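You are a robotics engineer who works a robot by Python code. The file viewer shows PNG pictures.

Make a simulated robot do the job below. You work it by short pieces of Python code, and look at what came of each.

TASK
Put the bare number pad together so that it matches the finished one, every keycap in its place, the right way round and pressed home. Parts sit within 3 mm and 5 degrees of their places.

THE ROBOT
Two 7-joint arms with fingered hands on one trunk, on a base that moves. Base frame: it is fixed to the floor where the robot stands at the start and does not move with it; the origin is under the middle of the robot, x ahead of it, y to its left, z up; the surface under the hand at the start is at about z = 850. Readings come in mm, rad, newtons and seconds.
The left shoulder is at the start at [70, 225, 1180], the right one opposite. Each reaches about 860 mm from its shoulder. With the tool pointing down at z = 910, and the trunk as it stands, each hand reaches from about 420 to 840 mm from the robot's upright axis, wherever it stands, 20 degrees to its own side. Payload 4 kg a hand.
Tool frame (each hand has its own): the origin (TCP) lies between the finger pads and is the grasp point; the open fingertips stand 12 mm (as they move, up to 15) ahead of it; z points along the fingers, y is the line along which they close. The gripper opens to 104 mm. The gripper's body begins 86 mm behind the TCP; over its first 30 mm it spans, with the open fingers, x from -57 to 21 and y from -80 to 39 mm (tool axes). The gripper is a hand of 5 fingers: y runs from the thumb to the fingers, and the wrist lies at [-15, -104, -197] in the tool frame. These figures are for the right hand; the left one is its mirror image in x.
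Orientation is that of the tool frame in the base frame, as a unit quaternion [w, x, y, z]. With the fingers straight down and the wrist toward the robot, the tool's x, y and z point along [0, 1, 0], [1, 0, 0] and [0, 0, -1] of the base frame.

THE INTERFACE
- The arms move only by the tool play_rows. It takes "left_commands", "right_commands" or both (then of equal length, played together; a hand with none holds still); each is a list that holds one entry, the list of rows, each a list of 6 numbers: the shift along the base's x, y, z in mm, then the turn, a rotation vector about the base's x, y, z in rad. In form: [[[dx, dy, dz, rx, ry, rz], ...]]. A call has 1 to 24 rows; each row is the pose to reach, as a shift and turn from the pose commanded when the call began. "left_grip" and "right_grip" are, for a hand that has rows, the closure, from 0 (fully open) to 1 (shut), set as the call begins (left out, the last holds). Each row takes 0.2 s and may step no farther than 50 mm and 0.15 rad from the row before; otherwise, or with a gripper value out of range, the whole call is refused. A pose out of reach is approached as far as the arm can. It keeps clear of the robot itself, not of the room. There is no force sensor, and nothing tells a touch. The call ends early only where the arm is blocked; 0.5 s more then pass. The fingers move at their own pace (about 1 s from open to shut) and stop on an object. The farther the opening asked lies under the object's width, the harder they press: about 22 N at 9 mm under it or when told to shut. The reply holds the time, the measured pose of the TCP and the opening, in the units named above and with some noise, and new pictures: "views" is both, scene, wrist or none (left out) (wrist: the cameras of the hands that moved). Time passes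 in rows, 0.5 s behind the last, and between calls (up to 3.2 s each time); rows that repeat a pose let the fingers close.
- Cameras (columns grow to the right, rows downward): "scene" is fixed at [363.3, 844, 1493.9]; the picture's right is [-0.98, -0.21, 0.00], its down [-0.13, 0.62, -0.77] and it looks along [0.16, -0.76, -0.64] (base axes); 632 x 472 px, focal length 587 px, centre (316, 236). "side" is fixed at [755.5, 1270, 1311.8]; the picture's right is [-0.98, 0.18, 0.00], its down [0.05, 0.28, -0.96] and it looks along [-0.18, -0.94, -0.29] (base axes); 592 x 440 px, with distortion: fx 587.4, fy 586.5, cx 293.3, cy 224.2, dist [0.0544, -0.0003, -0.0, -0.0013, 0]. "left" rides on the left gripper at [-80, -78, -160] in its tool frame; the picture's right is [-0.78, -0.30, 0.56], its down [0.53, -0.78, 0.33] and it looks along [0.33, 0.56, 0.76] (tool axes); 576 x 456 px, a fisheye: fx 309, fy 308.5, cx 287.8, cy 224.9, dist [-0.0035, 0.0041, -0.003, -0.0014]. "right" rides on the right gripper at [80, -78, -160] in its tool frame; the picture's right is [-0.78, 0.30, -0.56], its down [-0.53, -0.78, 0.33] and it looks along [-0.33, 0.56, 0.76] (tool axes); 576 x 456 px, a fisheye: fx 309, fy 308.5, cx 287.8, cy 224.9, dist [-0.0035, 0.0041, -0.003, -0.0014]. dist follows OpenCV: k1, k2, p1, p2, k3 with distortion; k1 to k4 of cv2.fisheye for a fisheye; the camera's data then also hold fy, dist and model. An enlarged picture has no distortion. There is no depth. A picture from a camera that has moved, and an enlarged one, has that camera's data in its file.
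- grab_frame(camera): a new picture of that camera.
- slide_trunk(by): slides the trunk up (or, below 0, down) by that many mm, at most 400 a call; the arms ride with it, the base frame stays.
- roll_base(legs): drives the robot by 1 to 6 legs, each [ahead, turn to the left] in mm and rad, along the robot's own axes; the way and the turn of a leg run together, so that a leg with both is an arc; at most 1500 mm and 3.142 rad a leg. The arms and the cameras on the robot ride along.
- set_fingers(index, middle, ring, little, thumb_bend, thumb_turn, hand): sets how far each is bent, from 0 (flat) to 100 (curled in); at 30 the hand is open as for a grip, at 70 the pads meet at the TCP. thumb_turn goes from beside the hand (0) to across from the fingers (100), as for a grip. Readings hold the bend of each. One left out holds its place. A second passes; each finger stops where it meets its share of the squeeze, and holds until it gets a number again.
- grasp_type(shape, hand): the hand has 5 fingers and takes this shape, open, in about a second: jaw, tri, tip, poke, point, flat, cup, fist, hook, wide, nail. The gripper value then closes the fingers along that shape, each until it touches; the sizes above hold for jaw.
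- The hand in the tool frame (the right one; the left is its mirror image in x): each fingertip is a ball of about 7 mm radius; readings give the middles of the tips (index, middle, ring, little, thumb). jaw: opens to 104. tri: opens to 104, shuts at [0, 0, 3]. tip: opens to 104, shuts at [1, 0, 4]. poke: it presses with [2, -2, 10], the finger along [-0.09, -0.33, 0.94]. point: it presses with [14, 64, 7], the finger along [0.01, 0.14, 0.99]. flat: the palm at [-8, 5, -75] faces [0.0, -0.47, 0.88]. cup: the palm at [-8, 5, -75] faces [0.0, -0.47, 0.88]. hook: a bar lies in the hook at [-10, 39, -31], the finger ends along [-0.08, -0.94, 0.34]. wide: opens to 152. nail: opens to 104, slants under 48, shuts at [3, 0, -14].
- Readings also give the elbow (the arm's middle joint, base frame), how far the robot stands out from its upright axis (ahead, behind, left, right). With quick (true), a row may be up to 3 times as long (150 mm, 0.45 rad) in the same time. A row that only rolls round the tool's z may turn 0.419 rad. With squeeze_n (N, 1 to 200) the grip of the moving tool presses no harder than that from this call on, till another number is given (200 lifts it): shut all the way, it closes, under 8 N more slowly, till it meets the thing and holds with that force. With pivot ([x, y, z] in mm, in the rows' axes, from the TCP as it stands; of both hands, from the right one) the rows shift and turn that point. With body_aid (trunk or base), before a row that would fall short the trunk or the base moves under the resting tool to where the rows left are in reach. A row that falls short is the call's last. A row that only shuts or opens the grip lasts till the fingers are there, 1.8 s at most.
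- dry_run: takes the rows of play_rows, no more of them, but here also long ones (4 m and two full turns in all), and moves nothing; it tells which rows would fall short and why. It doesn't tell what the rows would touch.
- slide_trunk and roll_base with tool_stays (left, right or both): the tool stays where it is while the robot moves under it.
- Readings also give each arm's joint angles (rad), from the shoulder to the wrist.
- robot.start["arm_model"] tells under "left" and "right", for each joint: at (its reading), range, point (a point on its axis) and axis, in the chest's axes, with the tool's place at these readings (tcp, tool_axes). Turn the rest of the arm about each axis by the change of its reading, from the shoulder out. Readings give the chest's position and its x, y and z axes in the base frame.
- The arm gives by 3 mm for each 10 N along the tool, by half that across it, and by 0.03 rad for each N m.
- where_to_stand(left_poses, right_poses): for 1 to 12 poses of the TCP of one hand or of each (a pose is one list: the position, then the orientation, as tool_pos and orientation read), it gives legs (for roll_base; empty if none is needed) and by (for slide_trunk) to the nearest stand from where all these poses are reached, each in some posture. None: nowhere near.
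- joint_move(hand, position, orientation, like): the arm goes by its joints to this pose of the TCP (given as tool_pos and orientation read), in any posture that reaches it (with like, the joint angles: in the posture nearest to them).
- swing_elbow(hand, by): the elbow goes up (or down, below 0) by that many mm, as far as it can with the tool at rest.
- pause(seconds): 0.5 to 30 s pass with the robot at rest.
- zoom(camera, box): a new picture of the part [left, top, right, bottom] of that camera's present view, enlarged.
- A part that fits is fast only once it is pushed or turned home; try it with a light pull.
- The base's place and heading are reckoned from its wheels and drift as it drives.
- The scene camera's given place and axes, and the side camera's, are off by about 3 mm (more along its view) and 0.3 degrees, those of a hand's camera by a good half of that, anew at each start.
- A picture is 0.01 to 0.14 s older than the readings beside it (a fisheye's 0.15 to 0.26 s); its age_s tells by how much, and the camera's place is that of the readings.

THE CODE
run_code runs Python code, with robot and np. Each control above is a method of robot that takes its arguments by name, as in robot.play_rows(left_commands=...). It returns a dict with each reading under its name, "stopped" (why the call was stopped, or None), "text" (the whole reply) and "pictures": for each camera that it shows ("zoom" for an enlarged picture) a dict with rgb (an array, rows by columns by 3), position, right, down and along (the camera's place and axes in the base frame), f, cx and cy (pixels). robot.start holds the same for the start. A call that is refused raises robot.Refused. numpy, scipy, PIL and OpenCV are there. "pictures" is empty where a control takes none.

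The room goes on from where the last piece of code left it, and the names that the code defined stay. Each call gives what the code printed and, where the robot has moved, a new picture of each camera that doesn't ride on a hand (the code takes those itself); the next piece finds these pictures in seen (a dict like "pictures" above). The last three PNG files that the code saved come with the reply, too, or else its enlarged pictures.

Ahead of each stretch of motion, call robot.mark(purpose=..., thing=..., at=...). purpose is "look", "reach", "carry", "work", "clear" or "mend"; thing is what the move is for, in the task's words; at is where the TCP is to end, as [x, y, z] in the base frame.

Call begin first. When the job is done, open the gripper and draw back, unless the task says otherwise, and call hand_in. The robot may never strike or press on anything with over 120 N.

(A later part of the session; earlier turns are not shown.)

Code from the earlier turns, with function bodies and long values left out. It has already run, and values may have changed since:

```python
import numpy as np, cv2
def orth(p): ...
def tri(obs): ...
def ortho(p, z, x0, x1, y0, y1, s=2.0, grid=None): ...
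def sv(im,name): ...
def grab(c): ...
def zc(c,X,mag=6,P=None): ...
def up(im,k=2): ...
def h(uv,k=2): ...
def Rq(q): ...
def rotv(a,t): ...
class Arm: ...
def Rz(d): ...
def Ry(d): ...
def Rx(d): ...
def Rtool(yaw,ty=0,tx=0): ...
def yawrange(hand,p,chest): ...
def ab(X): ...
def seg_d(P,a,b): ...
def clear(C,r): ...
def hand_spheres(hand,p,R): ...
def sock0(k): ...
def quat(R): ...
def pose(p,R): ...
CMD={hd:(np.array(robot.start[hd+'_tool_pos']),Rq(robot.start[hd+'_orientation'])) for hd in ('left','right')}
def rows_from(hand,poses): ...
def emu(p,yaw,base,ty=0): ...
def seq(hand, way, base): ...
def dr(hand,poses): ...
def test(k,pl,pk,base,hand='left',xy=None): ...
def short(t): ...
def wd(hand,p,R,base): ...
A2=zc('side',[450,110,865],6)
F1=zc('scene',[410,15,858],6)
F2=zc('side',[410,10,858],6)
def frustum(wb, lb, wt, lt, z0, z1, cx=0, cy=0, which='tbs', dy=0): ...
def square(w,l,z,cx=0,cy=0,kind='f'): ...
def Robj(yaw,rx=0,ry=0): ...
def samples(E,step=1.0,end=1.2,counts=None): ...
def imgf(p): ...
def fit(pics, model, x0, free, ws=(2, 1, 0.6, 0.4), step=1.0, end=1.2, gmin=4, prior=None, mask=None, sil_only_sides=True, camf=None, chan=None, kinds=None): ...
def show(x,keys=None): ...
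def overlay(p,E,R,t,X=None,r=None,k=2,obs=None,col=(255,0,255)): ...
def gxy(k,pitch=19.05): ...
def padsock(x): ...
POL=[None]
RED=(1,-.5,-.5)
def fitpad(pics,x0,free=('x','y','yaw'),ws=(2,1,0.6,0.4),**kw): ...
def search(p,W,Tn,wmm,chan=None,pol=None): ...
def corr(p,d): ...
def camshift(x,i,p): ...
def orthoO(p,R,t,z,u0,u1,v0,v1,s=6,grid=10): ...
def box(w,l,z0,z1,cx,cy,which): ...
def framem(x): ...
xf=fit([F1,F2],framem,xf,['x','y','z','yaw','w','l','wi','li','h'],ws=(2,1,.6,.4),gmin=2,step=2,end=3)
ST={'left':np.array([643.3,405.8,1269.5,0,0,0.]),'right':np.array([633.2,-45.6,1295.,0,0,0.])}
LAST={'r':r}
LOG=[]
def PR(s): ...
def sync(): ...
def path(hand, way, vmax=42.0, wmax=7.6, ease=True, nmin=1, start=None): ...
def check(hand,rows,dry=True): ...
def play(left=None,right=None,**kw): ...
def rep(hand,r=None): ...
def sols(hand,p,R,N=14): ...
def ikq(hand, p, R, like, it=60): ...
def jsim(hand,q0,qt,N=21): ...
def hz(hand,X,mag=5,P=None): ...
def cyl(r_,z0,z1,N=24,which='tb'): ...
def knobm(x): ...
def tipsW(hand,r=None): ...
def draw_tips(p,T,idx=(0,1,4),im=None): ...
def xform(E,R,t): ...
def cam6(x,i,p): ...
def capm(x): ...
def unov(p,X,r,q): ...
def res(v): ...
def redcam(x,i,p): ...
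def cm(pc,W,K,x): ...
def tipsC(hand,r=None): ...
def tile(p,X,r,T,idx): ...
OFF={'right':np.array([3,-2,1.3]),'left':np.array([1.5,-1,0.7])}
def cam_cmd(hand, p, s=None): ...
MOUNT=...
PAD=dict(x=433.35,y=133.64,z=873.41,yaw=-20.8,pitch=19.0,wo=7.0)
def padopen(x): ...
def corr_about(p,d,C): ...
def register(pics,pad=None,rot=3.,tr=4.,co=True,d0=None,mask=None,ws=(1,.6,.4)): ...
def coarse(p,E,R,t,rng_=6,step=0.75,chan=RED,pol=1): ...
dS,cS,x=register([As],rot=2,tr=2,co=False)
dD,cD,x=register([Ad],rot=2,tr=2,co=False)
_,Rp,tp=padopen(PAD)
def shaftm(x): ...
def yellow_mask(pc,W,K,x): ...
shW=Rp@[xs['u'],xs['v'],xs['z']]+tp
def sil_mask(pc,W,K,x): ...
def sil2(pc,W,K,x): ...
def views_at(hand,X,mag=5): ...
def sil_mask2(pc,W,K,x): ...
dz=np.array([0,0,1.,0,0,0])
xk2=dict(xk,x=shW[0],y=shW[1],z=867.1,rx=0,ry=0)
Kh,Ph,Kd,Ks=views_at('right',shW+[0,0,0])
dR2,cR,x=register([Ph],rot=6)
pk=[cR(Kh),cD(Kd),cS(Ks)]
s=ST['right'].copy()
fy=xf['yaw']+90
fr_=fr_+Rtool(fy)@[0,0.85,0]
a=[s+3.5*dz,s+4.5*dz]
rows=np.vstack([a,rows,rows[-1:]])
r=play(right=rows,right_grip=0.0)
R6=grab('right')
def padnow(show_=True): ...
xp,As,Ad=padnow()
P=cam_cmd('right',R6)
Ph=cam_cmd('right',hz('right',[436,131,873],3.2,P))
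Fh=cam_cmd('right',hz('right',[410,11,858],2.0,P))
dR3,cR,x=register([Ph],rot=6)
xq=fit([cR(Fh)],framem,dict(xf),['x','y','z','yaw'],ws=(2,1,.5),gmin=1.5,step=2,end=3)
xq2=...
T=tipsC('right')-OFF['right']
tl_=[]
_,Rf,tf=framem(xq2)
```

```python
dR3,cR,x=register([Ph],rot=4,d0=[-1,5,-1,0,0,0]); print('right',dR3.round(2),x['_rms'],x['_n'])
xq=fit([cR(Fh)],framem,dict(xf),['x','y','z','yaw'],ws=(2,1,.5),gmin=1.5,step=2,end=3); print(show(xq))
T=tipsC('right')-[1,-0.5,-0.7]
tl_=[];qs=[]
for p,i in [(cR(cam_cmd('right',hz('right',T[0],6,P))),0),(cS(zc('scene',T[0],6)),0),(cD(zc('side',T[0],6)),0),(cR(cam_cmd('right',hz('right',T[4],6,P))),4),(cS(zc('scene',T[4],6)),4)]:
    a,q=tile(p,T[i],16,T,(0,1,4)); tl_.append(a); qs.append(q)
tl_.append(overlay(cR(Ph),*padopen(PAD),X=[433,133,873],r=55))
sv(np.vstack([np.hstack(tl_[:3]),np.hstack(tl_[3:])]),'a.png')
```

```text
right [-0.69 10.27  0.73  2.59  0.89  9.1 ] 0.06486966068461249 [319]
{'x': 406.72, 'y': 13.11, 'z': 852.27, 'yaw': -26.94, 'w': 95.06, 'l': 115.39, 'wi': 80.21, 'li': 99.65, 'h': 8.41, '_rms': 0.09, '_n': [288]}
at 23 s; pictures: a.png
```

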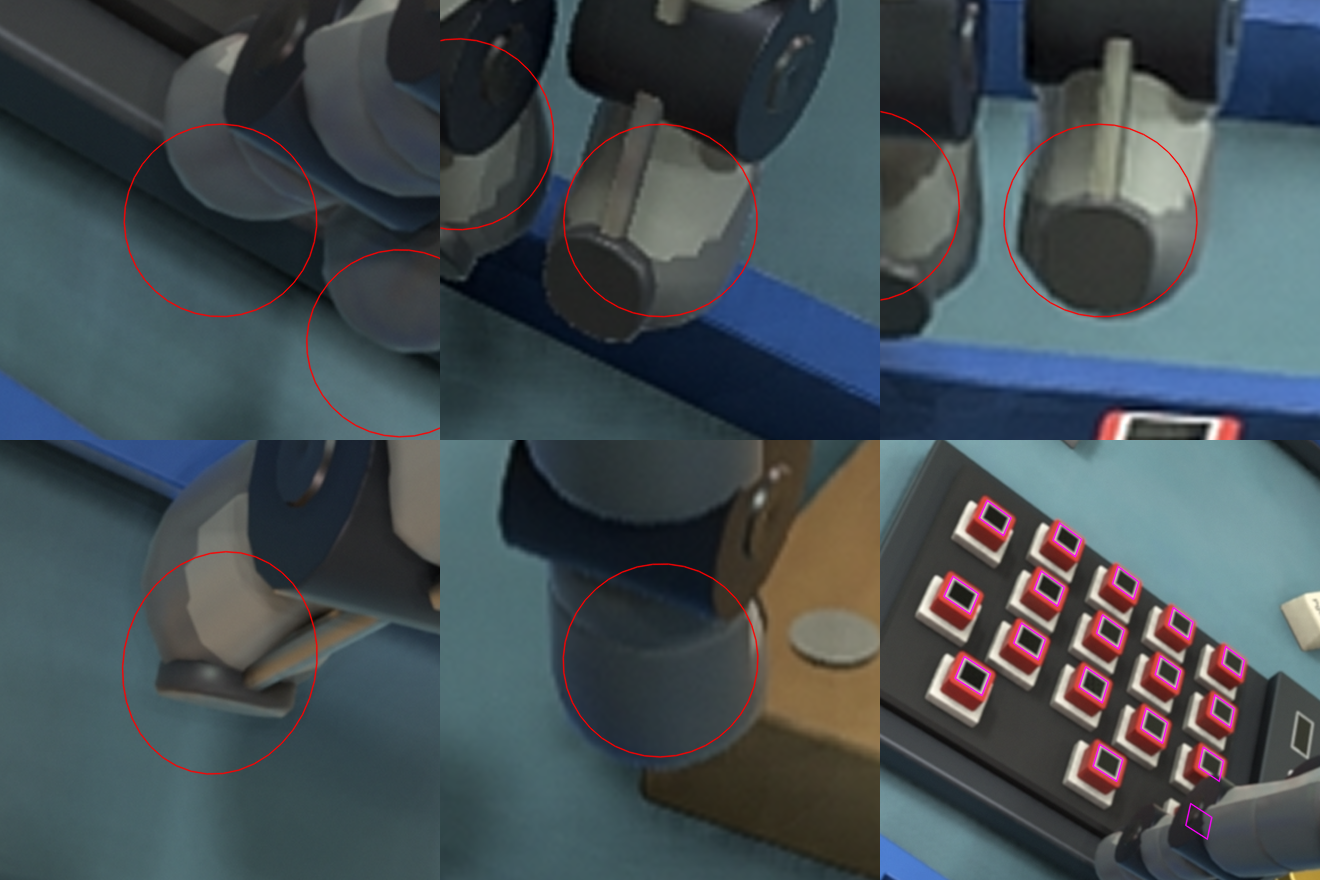

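```python
r=robot.pause(seconds=0.5); LAST['r']=r; rep('right')
R6=grab('right'); P=cam_cmd('right',R6)
Ph=cam_cmd('right',hz('right',[436,131,873],3.2,P)); Fh=cam_cmd('right',hz('right',[410,11,858],2.0,P))
dR3,cR,x=register([Ph],rot=4,d0=[-1,6,-1,0,0,0]); print('right',dR3.round(2),x['_rms'],x['_n'], (cR(P)['position']-P['position']).round(2))
xq=fit([cR(Fh)],framem,dict(xf),['x','y','z','yaw'],ws=(2,1,.5),gmin=1.5,step=2,end=3); print(show(xq))
tl_=[];qs=[]
for p,i in [(cR(cam_cmd('right',hz('right',T[0],6,P))),0),(cS(zc('scene',T[0],6)),0),(cD(zc('side',T[0],6)),0),(cR(cam_cmd('right',hz('right',T[4],6,P))),4),(cS(zc('scene',T[4],6)),4)]:
    a,q=tile(p,T[i],16,T,(0,1,4)); tl_.append(a); qs.append(q)
tl_.append(overlay(cR(Ph),*padopen(PAD),X=[433,133,873],r=55))
sv(np.vstack([np.hstack(tl_[:3]),np.hstack(tl_[3:])]),'a.png')
```

```text
t 23.6 right cmd [410.1  11.4 880.   62.9   0.    0.7] err [ 0.9  0.  -1.1] rot [-0.1   0.09  0.24] w 102.0 tips [9.1, 58.6, 3.1] [-0.4, -58.6, 2.6] chest z 1381.5 q [0.726, 0.548, -1.904, 2.073, 0.051, -0.908, 0.89]
right [-1.74  7.44 -2.4  -1.53  3.3   1.1 ] 0.0660125113409494 [320] [-1.02  7.55 -1.74]
{'x': 406.73, 'y': 13.1, 'z': 852.22, 'yaw': -26.94, 'w': 95.06, 'l': 115.39, 'wi': 80.21, 'li': 99.65, 'h': 8.41, '_rms': 0.1, '_n': [290]}
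at 24 s; pictures: scene, side, a.png
```

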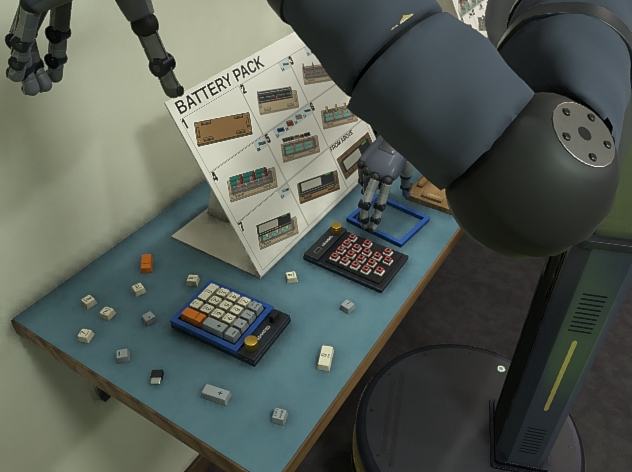

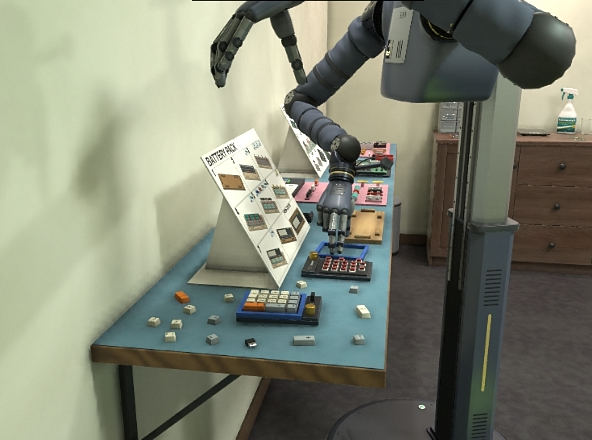

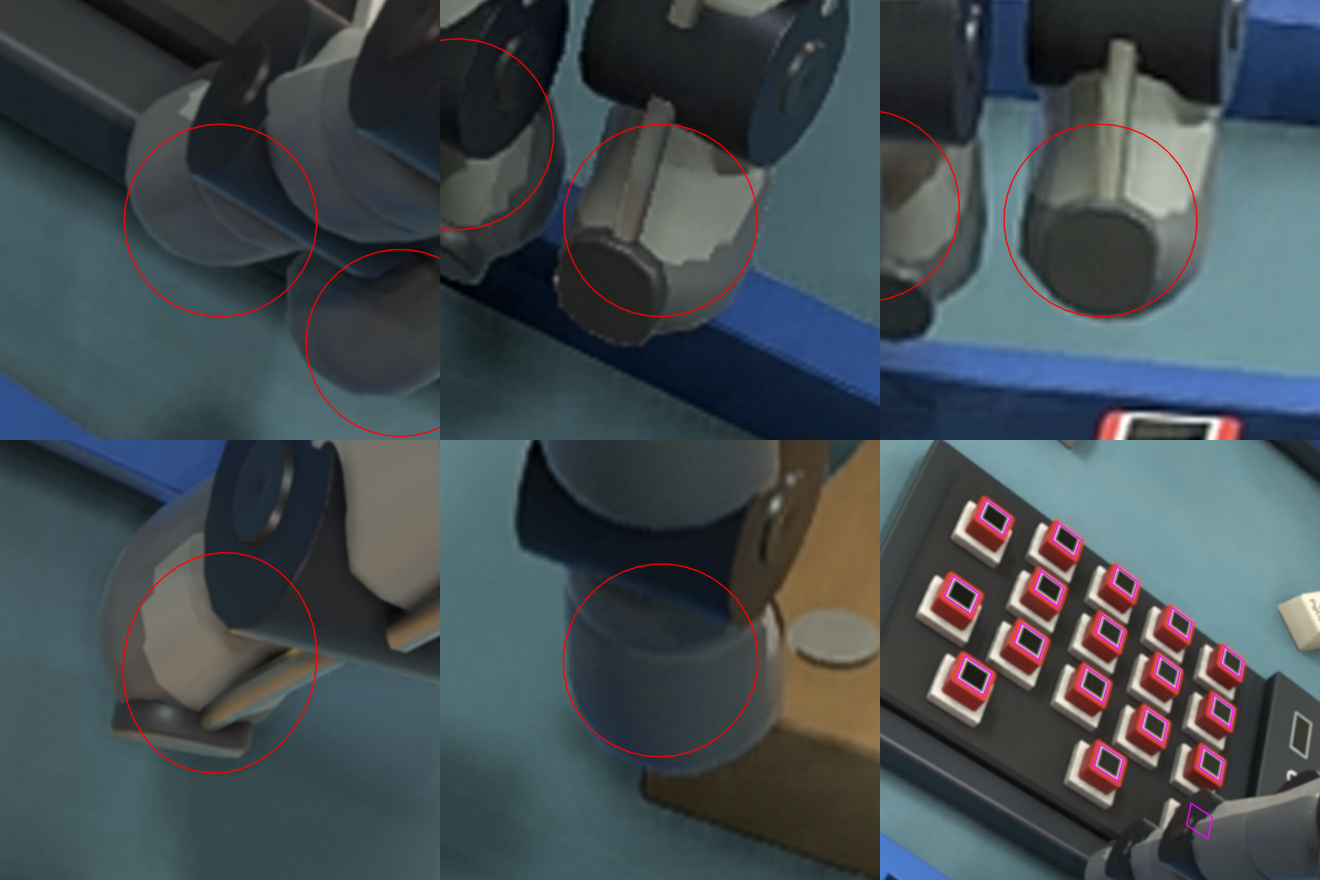

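```python
Xi,e=tri([(qs[0],(220,172)),(qs[1],(229,234)),(qs[2],(238,224))]); print(Xi,e,Xi-tipsC('right')[0])
Xt,e=tri([(qs[3],(203,178)),(qs[4],(238,229))]); print(Xt,e,Xt-tipsC('right')[4])
_,Rf,tf=framem(xq2); print((np.array([Xi,Xt])-tf)@Rf)
_,Rf2,tf2=framem(xq); print((np.array([Xi,Xt])-tf2)@Rf2)
```

```text
[426.97240461  71.3335903  877.94742773] [0.23024126662611052, 0.38277857481251104, 0.3539944442172243] [-1.64709863  3.64798622  1.76311263]
[381.13427434 -37.45832052 880.15338504] [0.256831612164062, 0.2568316121641313] [-2.6322207   3.53365278  2.03727475]
[[-61.52173681  -8.96341408  26.94736826]
 [ 56.22832979  -0.49371143  29.15332557]]
[[-61.08565329  -8.33141306  25.72807948]
 [ 56.66823474   0.08499346  27.93403679]]
at 24 s; pictures: none, as the robot has not moved
```

```python
OFF['right']=np.array([2.1,-3.6,-1.9])
def cam_cmd(hand,p,s=None):
    pos,R=PR(ST[hand] if s is None else s); m,Rm=MOUNT[hand]; q=dict(p); q['position']=pos-OFF[hand]+R@m
    Rc=Rm@R.T; q['right'],q['down'],q['along']=Rc; return q
Pw=cR(P); pos,Rt=PR(ST['right'])
MOUNT['right']=(Rt.T@(Pw['position']-(pos-OFF['right'])),orth(Pw)@Rt); print(MOUNT['right'])
def tipsC(hand,r=None):
    r=r or LAST['r']; p,R=CMD[hand]; return np.array(r[hand+'_fingertips'])@R.T+p-OFF[hand]
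def rest():
    LAST['r']=robot.pause(seconds=0.5); return LAST['r']
s=ST['right'].copy(); g=s.copy(); g[:3]+=Rf[:,0]*2.6; g[2]=861.0; g[3]=63.05; g[5]=-0.4
m_=g.copy(); m_[2]=873
r=play(right=[m_,g+4*dz,g+0.7*dz,g]); rep('right')
r=play(right=[g],right_grip=1.0,squeeze_n=12); rep('right'); print(r['right_fingertips'])
rest(); P=cam_cmd('right',grab('right')); T=tipsC('right'); S_F=ST['right'].copy()
Fh=cam_cmd('right',hz('right',[407,13,858],1.9,P)); Ph=cam_cmd('right',hz('right',[433,133,873],3.2,P))
dR3,cR,x=register([Ph],rot=3,co=False,ws=(1.5,1,.5)); print('right',dR3.round(2),x['_rms'],x['_n'])
tl_=[tile(p,T[i],20,T,(0,1,4))[0] for p,i in [(cR(cam_cmd('right',hz('right',T[0],6,P))),0),(cS(zc('scene',T[0],6)),0),(cR(cam_cmd('right',hz('right',T[4],6,P))),4),(cS(zc('scene',T[4],6)),4)]]
sv(np.vstack([np.hstack(tl_[:2]),np.hstack(tl_[2:])]),'a.png'); sv(overlay(cR(Fh),*framem(xq2)),'b.png')
```

```text
(array([  80.83572286,  -73.94685751, -156.40996971]), array([[-0.77691477,  0.29926949, -0.5539325 ],
       [-0.5357537 , -0.77637917,  0.3319689 ],
       [-0.33071349,  0.55468293,  0.76351518]]))
t 24.8 right cmd [408.9   9.1 861.   63.    0.   -0.4] err [ 1.1 -1.8  0.2] rot [ 0.04 -0.15  0.24] w 102.0 tips [9.1, 58.6, 3.1] [-0.4, -58.6, 2.6] chest z 1381.5 q [0.679, 0.562, -1.901, 2.019, -0.023, -0.838, 0.904]
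t 25.7 right cmd [408.9   9.1 861.   63.    0.   -0.4] err [ 1.  -1.5  0.3] rot [ 0.04 -0.15  0.24] w 92.0 tips [9.0, 52.1, 3.6] [-0.1, -55.9, 2.3] chest z 1381.5 q [0.679, 0.562, -1.901, 2.019, -0.023, -0.84, 0.904]
[[9.0, 52.1, 3.6], [-7.7, 52.3, 3.7], [-24.3, -6.9, -55.1], [-36.3, -7.6, -62.6], [-0.1, -55.9, 2.3]]
right [ 0.17 -0.93  0.8   1.05 -3.64 -2.23] 0.07961133677079654 [334]
at 26 s; pictures: scene, side, a.png, b.png
```

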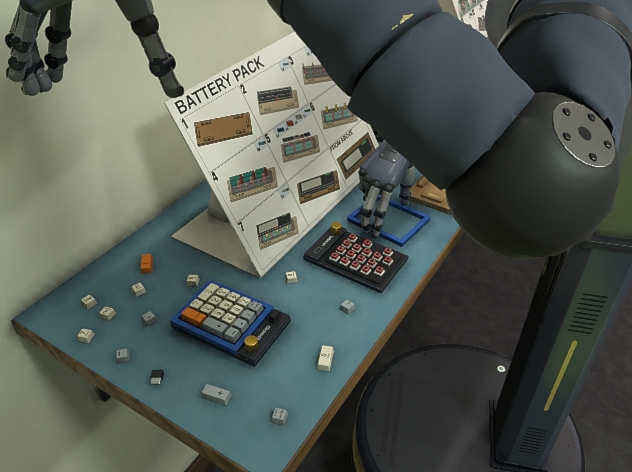

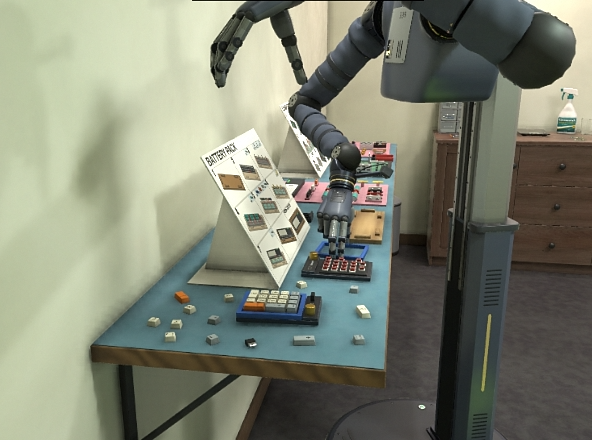

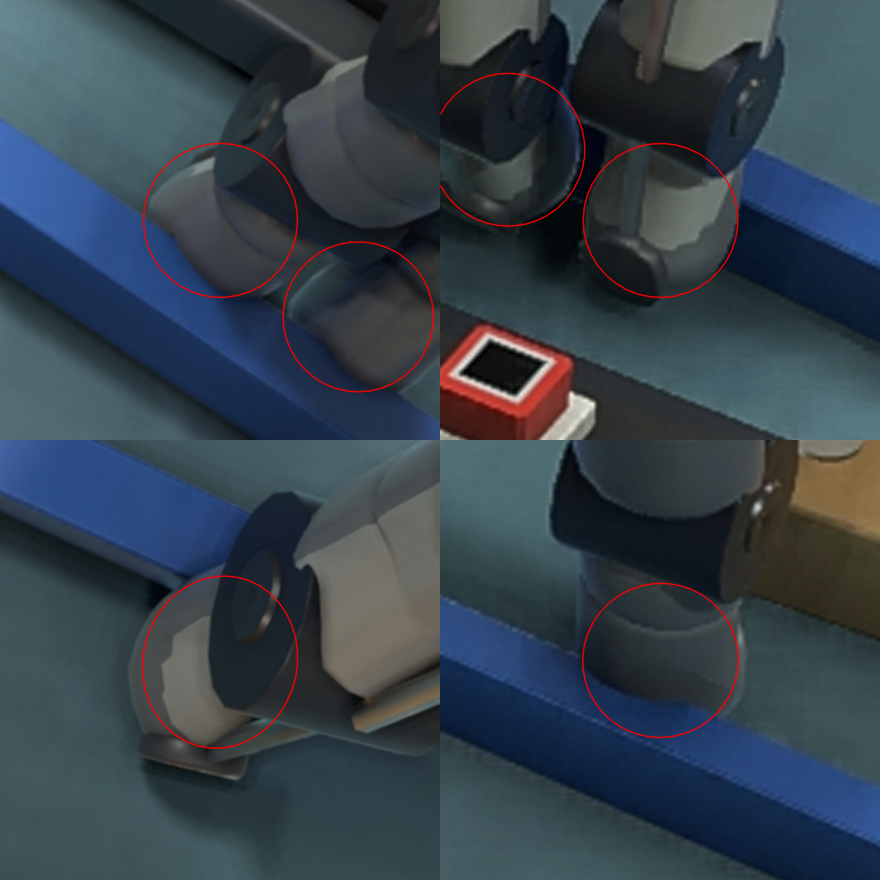

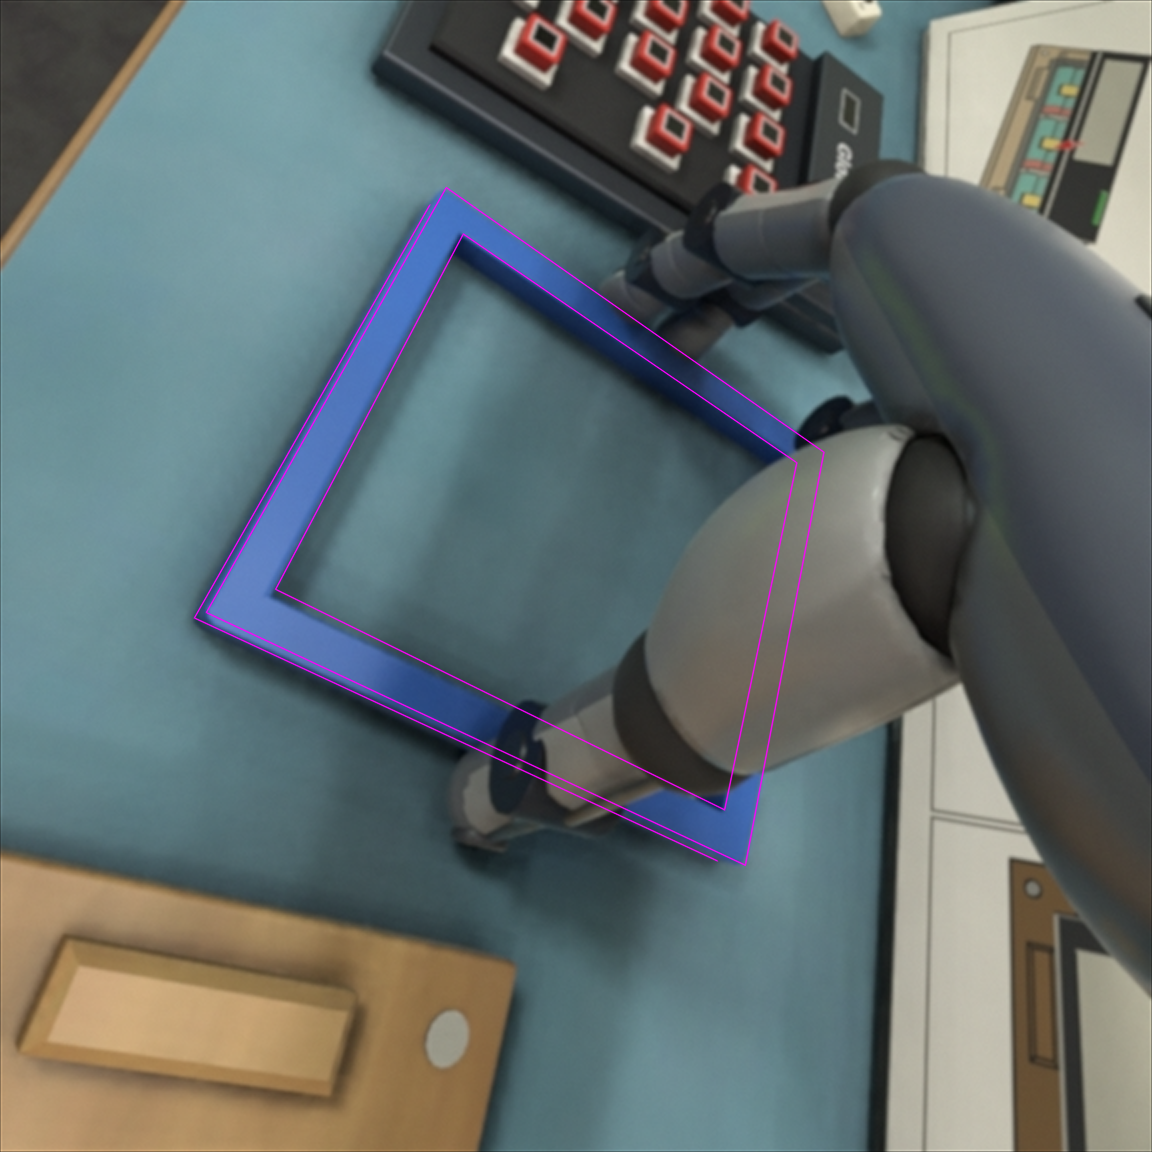

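```python
s=ST['right'].copy(); tg=np.array([435.2,130.3,879.5,69.2,0,-0.4])
robot.mark(purpose='carry',thing='blue frame',at=[435.2,130.3,871.])
rows=path('right',[s+[-2,0,20,0,0,0],(414,60,900,66,0,-.4),(432,125,897,69,0,-.4),tg+[-0.7,0,8,0,0,0],tg],vmax=24)
print(check('right',rows)); print(rows.round(1))
r=play(right=rows); rest(); rep('right')
P=cam_cmd('right',grab('right'))
Fh=cam_cmd('right',hz('right',[428,135,872],1.9,P)); Fs=zc('scene',[435,135,868],5.2); Fd=zc('side',[440,125,868],6)
dR3,cR,x=register([Fh],rot=3,co=False,ws=(1.5,1,.5)); print('right',dR3.round(2),x['_rms'],x['_n'])
pk=[cR(Fh),cS(Fs),cD(Fd)]
xq=dict(xq2,x=433.35,y=133.64,z=869.5,yaw=-20.8,rx=0,ry=0)
xq=fit(pk,framem,xq,['x','y','z','yaw','rx','ry'],ws=(2,1,.5),gmin=1.5,step=2,end=3); print(show(xq))
sv(overlay(pk[0],*framem(xq),obs=xq['_obs'][0]),'a.png'); sv(np.hstack([overlay(p,*framem(xq),k=1)[:444] for p in pk[1:]]),'b.png')
```

```text
rows 9 sign 67 wall 292 wrist 353..431 | every row is in reach
[[407.6   9.1 871.1  63.    0.   -0.4]
 [407.6  14.6 887.9  63.4   0.   -0.4]
 [410.2  35.3 896.2  64.6   0.   -0.4]
 [413.5  57.2 899.9  65.9   0.   -0.4]
 [418.3  79.3 899.8  67.    0.   -0.4]
 [424.1 101.  899.2  68.    0.   -0.4]
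 [431.  122.4 897.5  68.9   0.   -0.4]
 [434.7 130.3 886.2  69.2   0.   -0.4]
 [435.2 130.3 879.5  69.2   0.   -0.4]]
t 29.0 right cmd [435.2 130.3 879.5  69.2   0.   -0.4] err [1.3 3.9 3.8] rot [ 0.44 -0.47  0.07] w 43.7 tips [9.4, 27.1, 4.4] [-0.4, -35.2, 3.4] chest z 1381.4 q [0.784, 0.197, -1.857, 1.796, 0.241, -0.88, 0.789]
right [ 1.25  0.81 -3.07  0.17  0.49  0.05] 0.0879168057883356 [20]
{'x': 432.91, 'y': 133.54, 'z': 870.27, 'yaw': -20.96, 'w': 95.69, 'l': 115.46, 'wi': 80.54, 'li': 99.74, 'h': 8.45, '_rms': 0.18, '_n': [125, 164, 233], 'rx': -0.04, 'ry': -0.08}
at 29 s; pictures: scene, side, a.png, b.png
```

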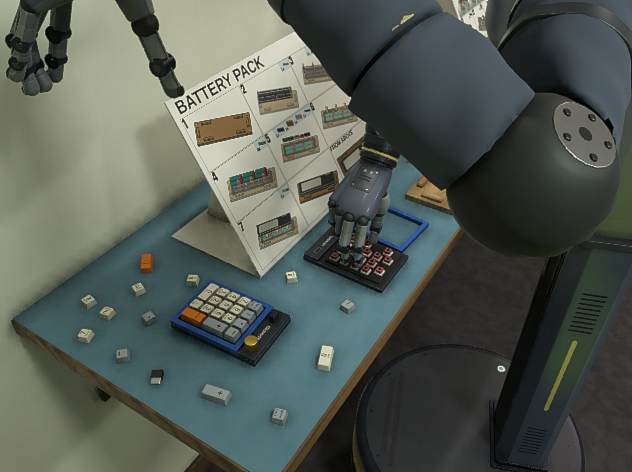

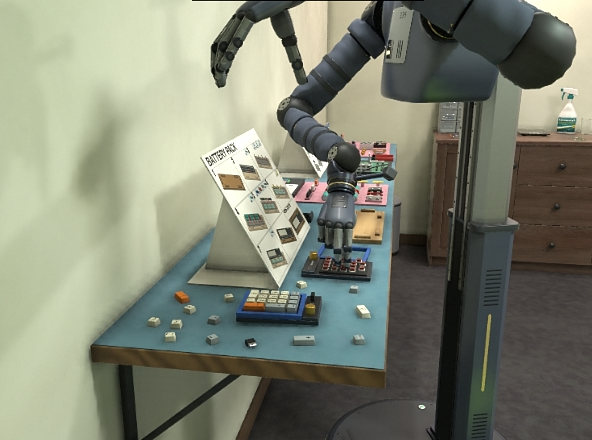

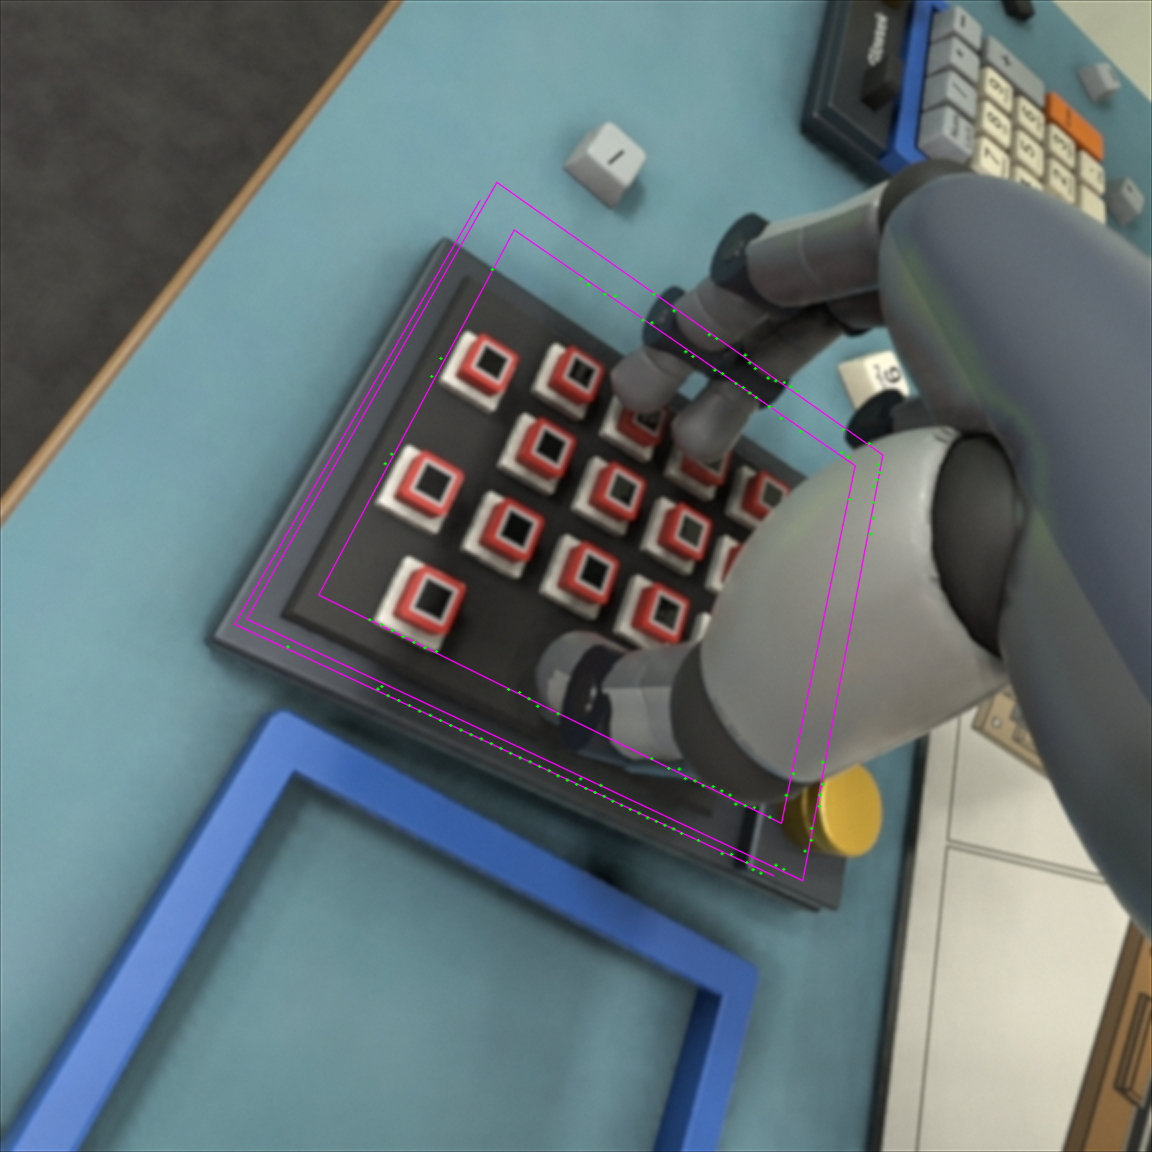

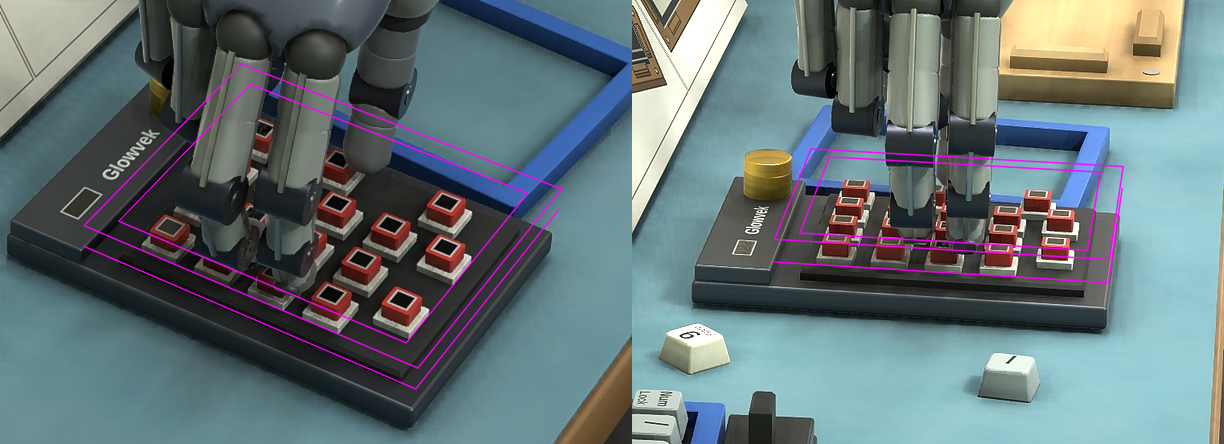

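```python
print(LOG[-1]); print(LAST['r']['right_bend'])
xp,As,Ad=padnow()
Fs=cS(zc('scene',[410,25,858],5.5)); Fd=cD(zc('side',[410,20,858],6))
sv(ortho(Fs,859.4,330,520,-80,130,5,10),'a.png')
Fh=cam_cmd('right',hz('right',[410,25,858],2.0,P)); sv(up(Fh['rgb']),'b.png')
```

```text
(28.5, {'right': (array([435.2, 130.3, 879.5,  69.2,   0. ,  -0.4]), [436.4, 134.0, 882.9], [0.004, 0.18, 0.984, 0.007])})
[54.0, 57.0, 95.0, 96.0, 50.0, 100.0]
pad {'x': 433.34, 'y': 133.64, 'z': 873.41, 'yaw': -20.8, 'pitch': 19.0, 'wo': 7.0, '_rms': 0.06, '_n': [208, 247]}
at 29 s; pictures: a.png, b.png
```

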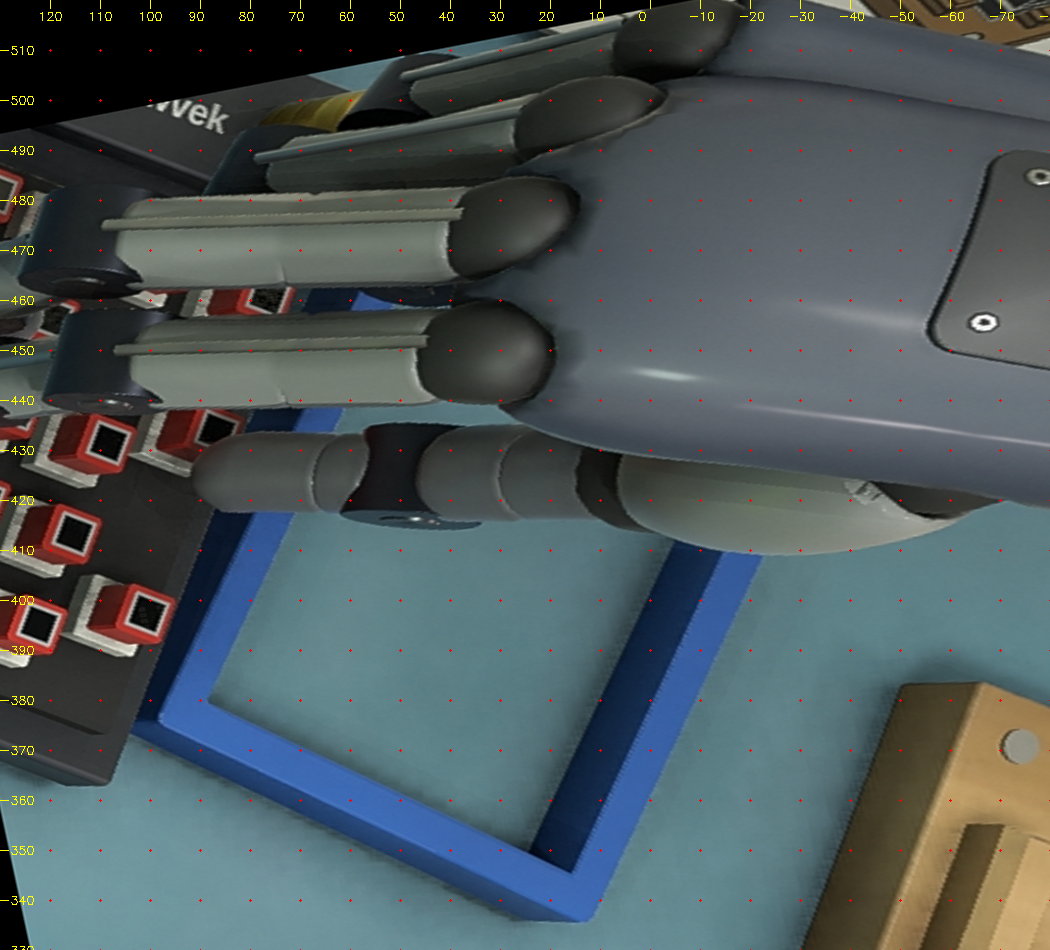

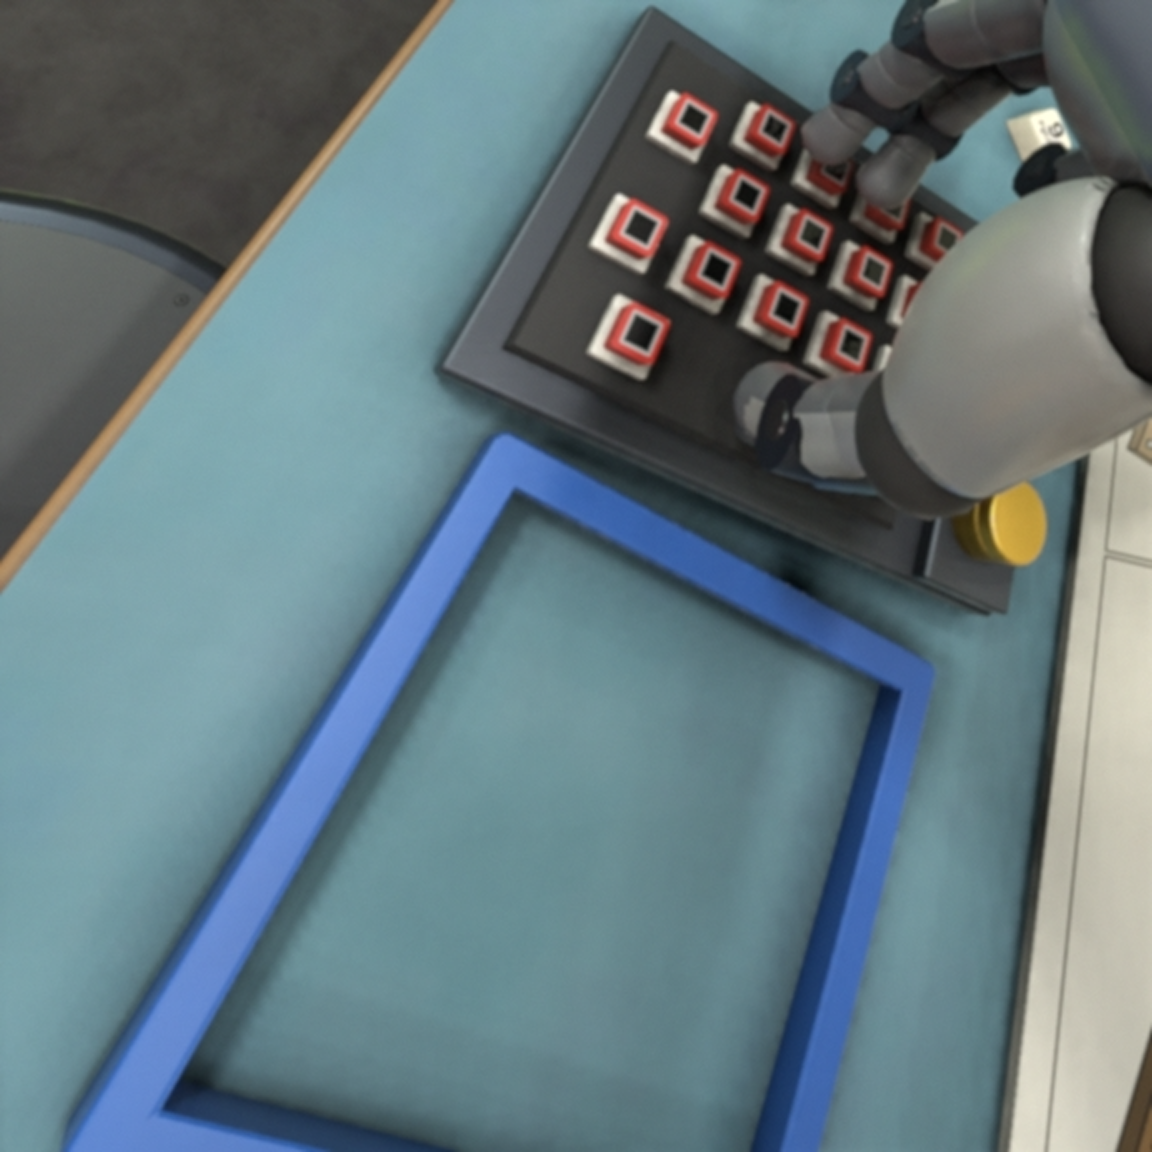

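```python
dR3,cR,x=register([Fh],rot=3,co=True,ws=(1.5,1,.5)); print('right',dR3.round(2),x['_rms'],x['_n'])
pk=[cR(Fh),Fs,Fd]
xq=dict(xq2,x=406,y=29,yaw=-25)
s_,dx,dy=coarse(pk[0],*framem(xq),rng_=6,chan=None); xq['x']+=dx; xq['y']+=dy
xq=fit(pk,framem,xq,['x','y','z','yaw','h'],ws=(3,2,1,.5),gmin=1.5,step=2,end=3); print(show(xq))
sv(overlay(pk[0],*framem(xq),obs=xq['_obs'][0]),'a.png')
_,Rf,tf=framem(xq)
for v in (-57,-10,0,10,57): print(v,((Rf@[-47.8,v,0]+tf-tp)@Rp).round(1))
print('wood',tri([(cS(F1),(1062,122-0)[::1] and (1062-632,92)),(cD(A2),h((697,153)))]))
```

```text
right [ 2.26  1.45  4.11  4.35 -1.73 -5.54] 0.16119950028460972 [240]
{'x': 407.26, 'y': 31.24, 'z': 851.41, 'yaw': -25.24, 'w': 95.69, 'l': 115.46, 'wi': 80.54, 'li': 99.74, 'h': 8.21, '_rms': 0.15, '_n': [265, 328, 365]}
-57 [ 52.9 -41.2 -22. ]
-10 [ 56.6   5.7 -22. ]
0 [ 57.3  15.7 -22. ]
10 [ 58.1  25.6 -22. ]
57 [ 61.7  72.5 -22. ]
wood (array([383.13598996, -61.77964661, 861.69191811]), [0.1614126479864593, 0.161412647986656])
at 29 s; pictures: a.png
```

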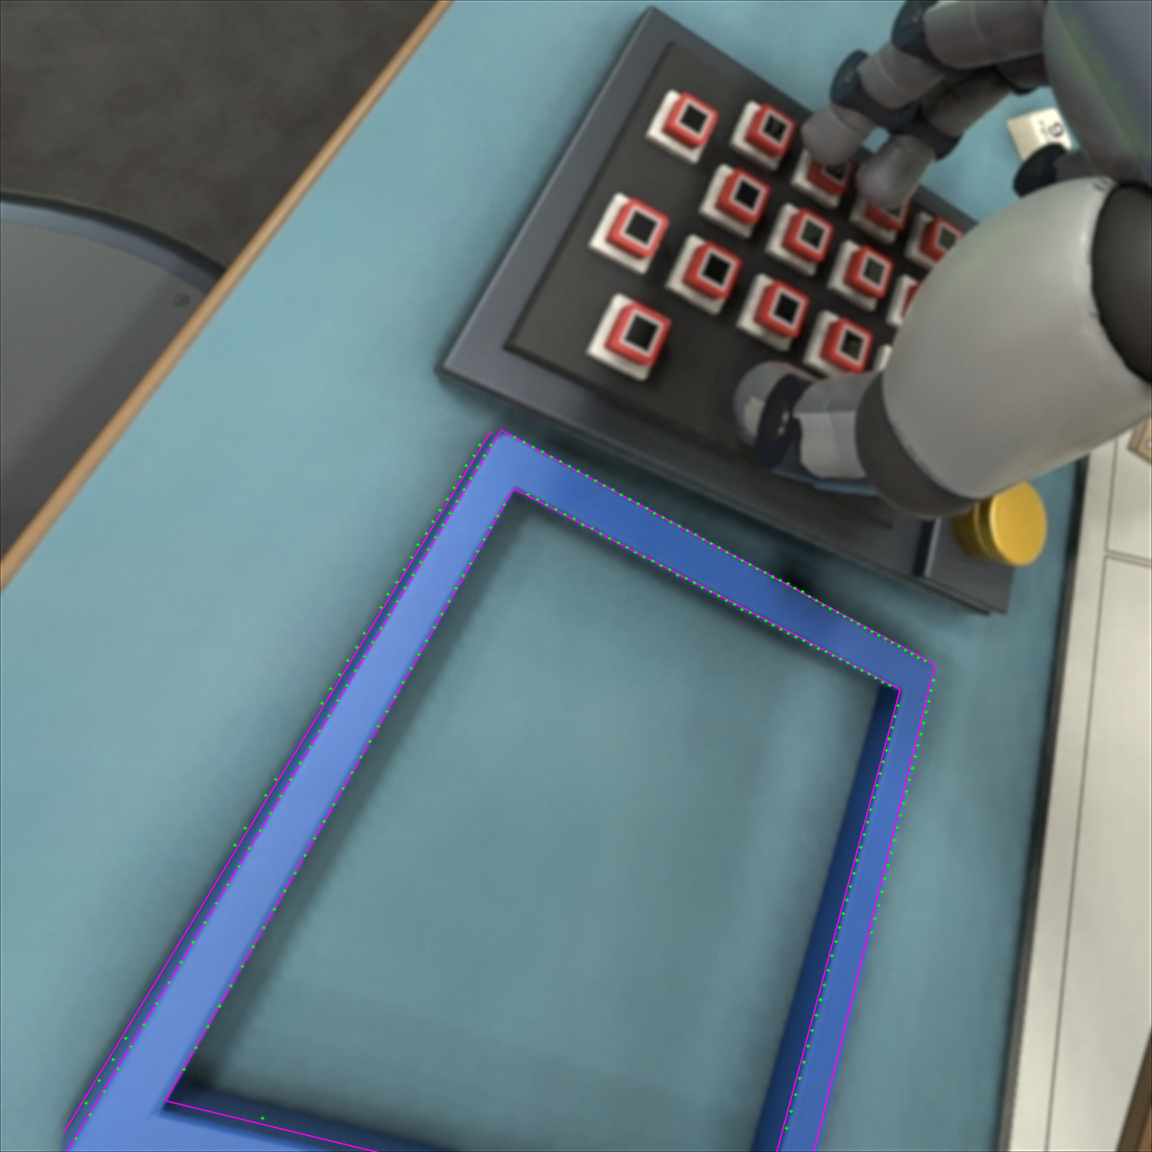

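```python
s=ST['right'].copy(); fy=xq['yaw']+90; U=Rf[:,0]
def at(pw,z,yaw,ty=0,tx=0,hand='right'): return np.array([pw[0]+OFF[hand][0],pw[1]+OFF[hand][1],z,yaw,ty,tx],float)
bar=tf+U*44.0+U*(-0.8)
robot.mark(purpose='mend',thing='blue frame',at=[float(v) for v in at(bar+U*19,861,fy)[:3]])
a=path('right',[s+11*dz,at(tf+U*5,889,fy+1),at(bar-U*1,876,fy),at(bar,861,fy)],vmax=26)
b=np.array([at(bar+U*d,861,fy) for d in (4,11,17,19.3)]+[at(bar+U*16,864,fy),at(bar+U*12,876,fy)])
rows=np.vstack([a,b]); print(check('right',rows))
r=play(right=rows,right_grip=0.825); rep('right'); print(r['right_fingertips'])
c=tf+U*14
rows=path('right',[at(c+U*1.0,876,fy,0,-0.3)],vmax=12)
r=play(right=rows,right_grip=0.0); rest(); rep('right'); print(r['right_fingertips'])
P=cam_cmd('right',grab('right'))
Fh=cam_cmd('right',hz('right',[401,19,858],1.9,P)); Ph=cam_cmd('right',hz('right',[433,133,873],3.2,P))
dR3,cR,x=register([Ph],rot=3,co=False,ws=(1.5,1,.5)); print('right',dR3.round(2),x['_rms'],x['_n'])
Fs=cS(zc('scene',[405,20,858],5.5)); Fd=cD(zc('side',[405,20,858],6)); pk=[cR(Fh),Fs,Fd]
xq=dict(xq,x=c[0],y=c[1]); s_,dx,dy=coarse(pk[0],*framem(xq),rng_=6,chan=None); xq['x']+=dx; xq['y']+=dy
xq=fit(pk,framem,xq,['x','y','z','yaw'],ws=(3,2,1,.5),gmin=1.5,step=2,end=3); print(show(xq))
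sv(overlay(pk[0],*framem(xq),obs=xq['_obs'][0]),'a.png'); _,Rf,tf=framem(xq); T=tipsC('right'); print(((T-tf)@Rf).round(1)); print(((T-tp)@Rp).round(1))
```

```text
rows 15 sign 70 wall 298 wrist 344..423 | every row is in reach
t 32.4 right cmd [385.8 -22.3 876.   64.8   0.    0. ] err [-1.   0.6 -0.3] rot [-0.03 -0.11 -0.05] w 17.2 tips [8.5, 16.1, 3.4] [-0.6, -17.6, 3.5] chest z 1381.5 q [0.674, 0.668, -1.934, 2.133, -0.066, -0.845, 0.887]
[[8.5, 16.1, 3.4], [-8.5, 16.2, 4.3], [-25.1, -6.4, -54.9], [-36.6, -8.2, -62.2], [-0.6, -17.6, 3.5]]
t 34.5 right cmd [403.   14.1 876.   64.8   0.   -0.3] err [-0.9  0.8  0. ] rot [-0.18 -0.01 -0.05] w 97.6 tips [8.7, 56.9, 2.7] [-0.3, -58.7, 1.7] chest z 1381.5 q [0.696, 0.553, -1.897, 2.066, 0.019, -0.88, 0.867]
[[8.7, 56.9, 2.7], [-9.1, 58.9, 4.2], [-25.1, -6.4, -54.9], [-36.6, -8.2, -62.2], [-0.3, -58.7, 1.7]]
right [ 1.33 -0.46  0.6   0.35 -1.74 -6.5 ] 0.07016441782392346 [320]
{'x': 402.81, 'y': 20.27, 'z': 851.59, 'yaw': -24.89, 'w': 95.69, 'l': 115.46, 'wi': 80.54, 'li': 99.74, 'h': 8.21, '_rms': 0.12, '_n': [289, 417, 418]}
[[-53.8  -9.   23.9]
 [-55.7   8.8  22.4]
 [ 10.   24.4  81.2]
 [ 11.9  35.9  88.5]
 [ 61.9  -0.7  24.3]]
[[ 62.5   6.5   2.1]
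 [ 61.9  24.4   0.6]
 [128.6  35.3  59.4]
 [131.3  46.6  66.6]
 [178.5   6.6   2.5]]
at 37 s; pictures: scene, side, a.png
```

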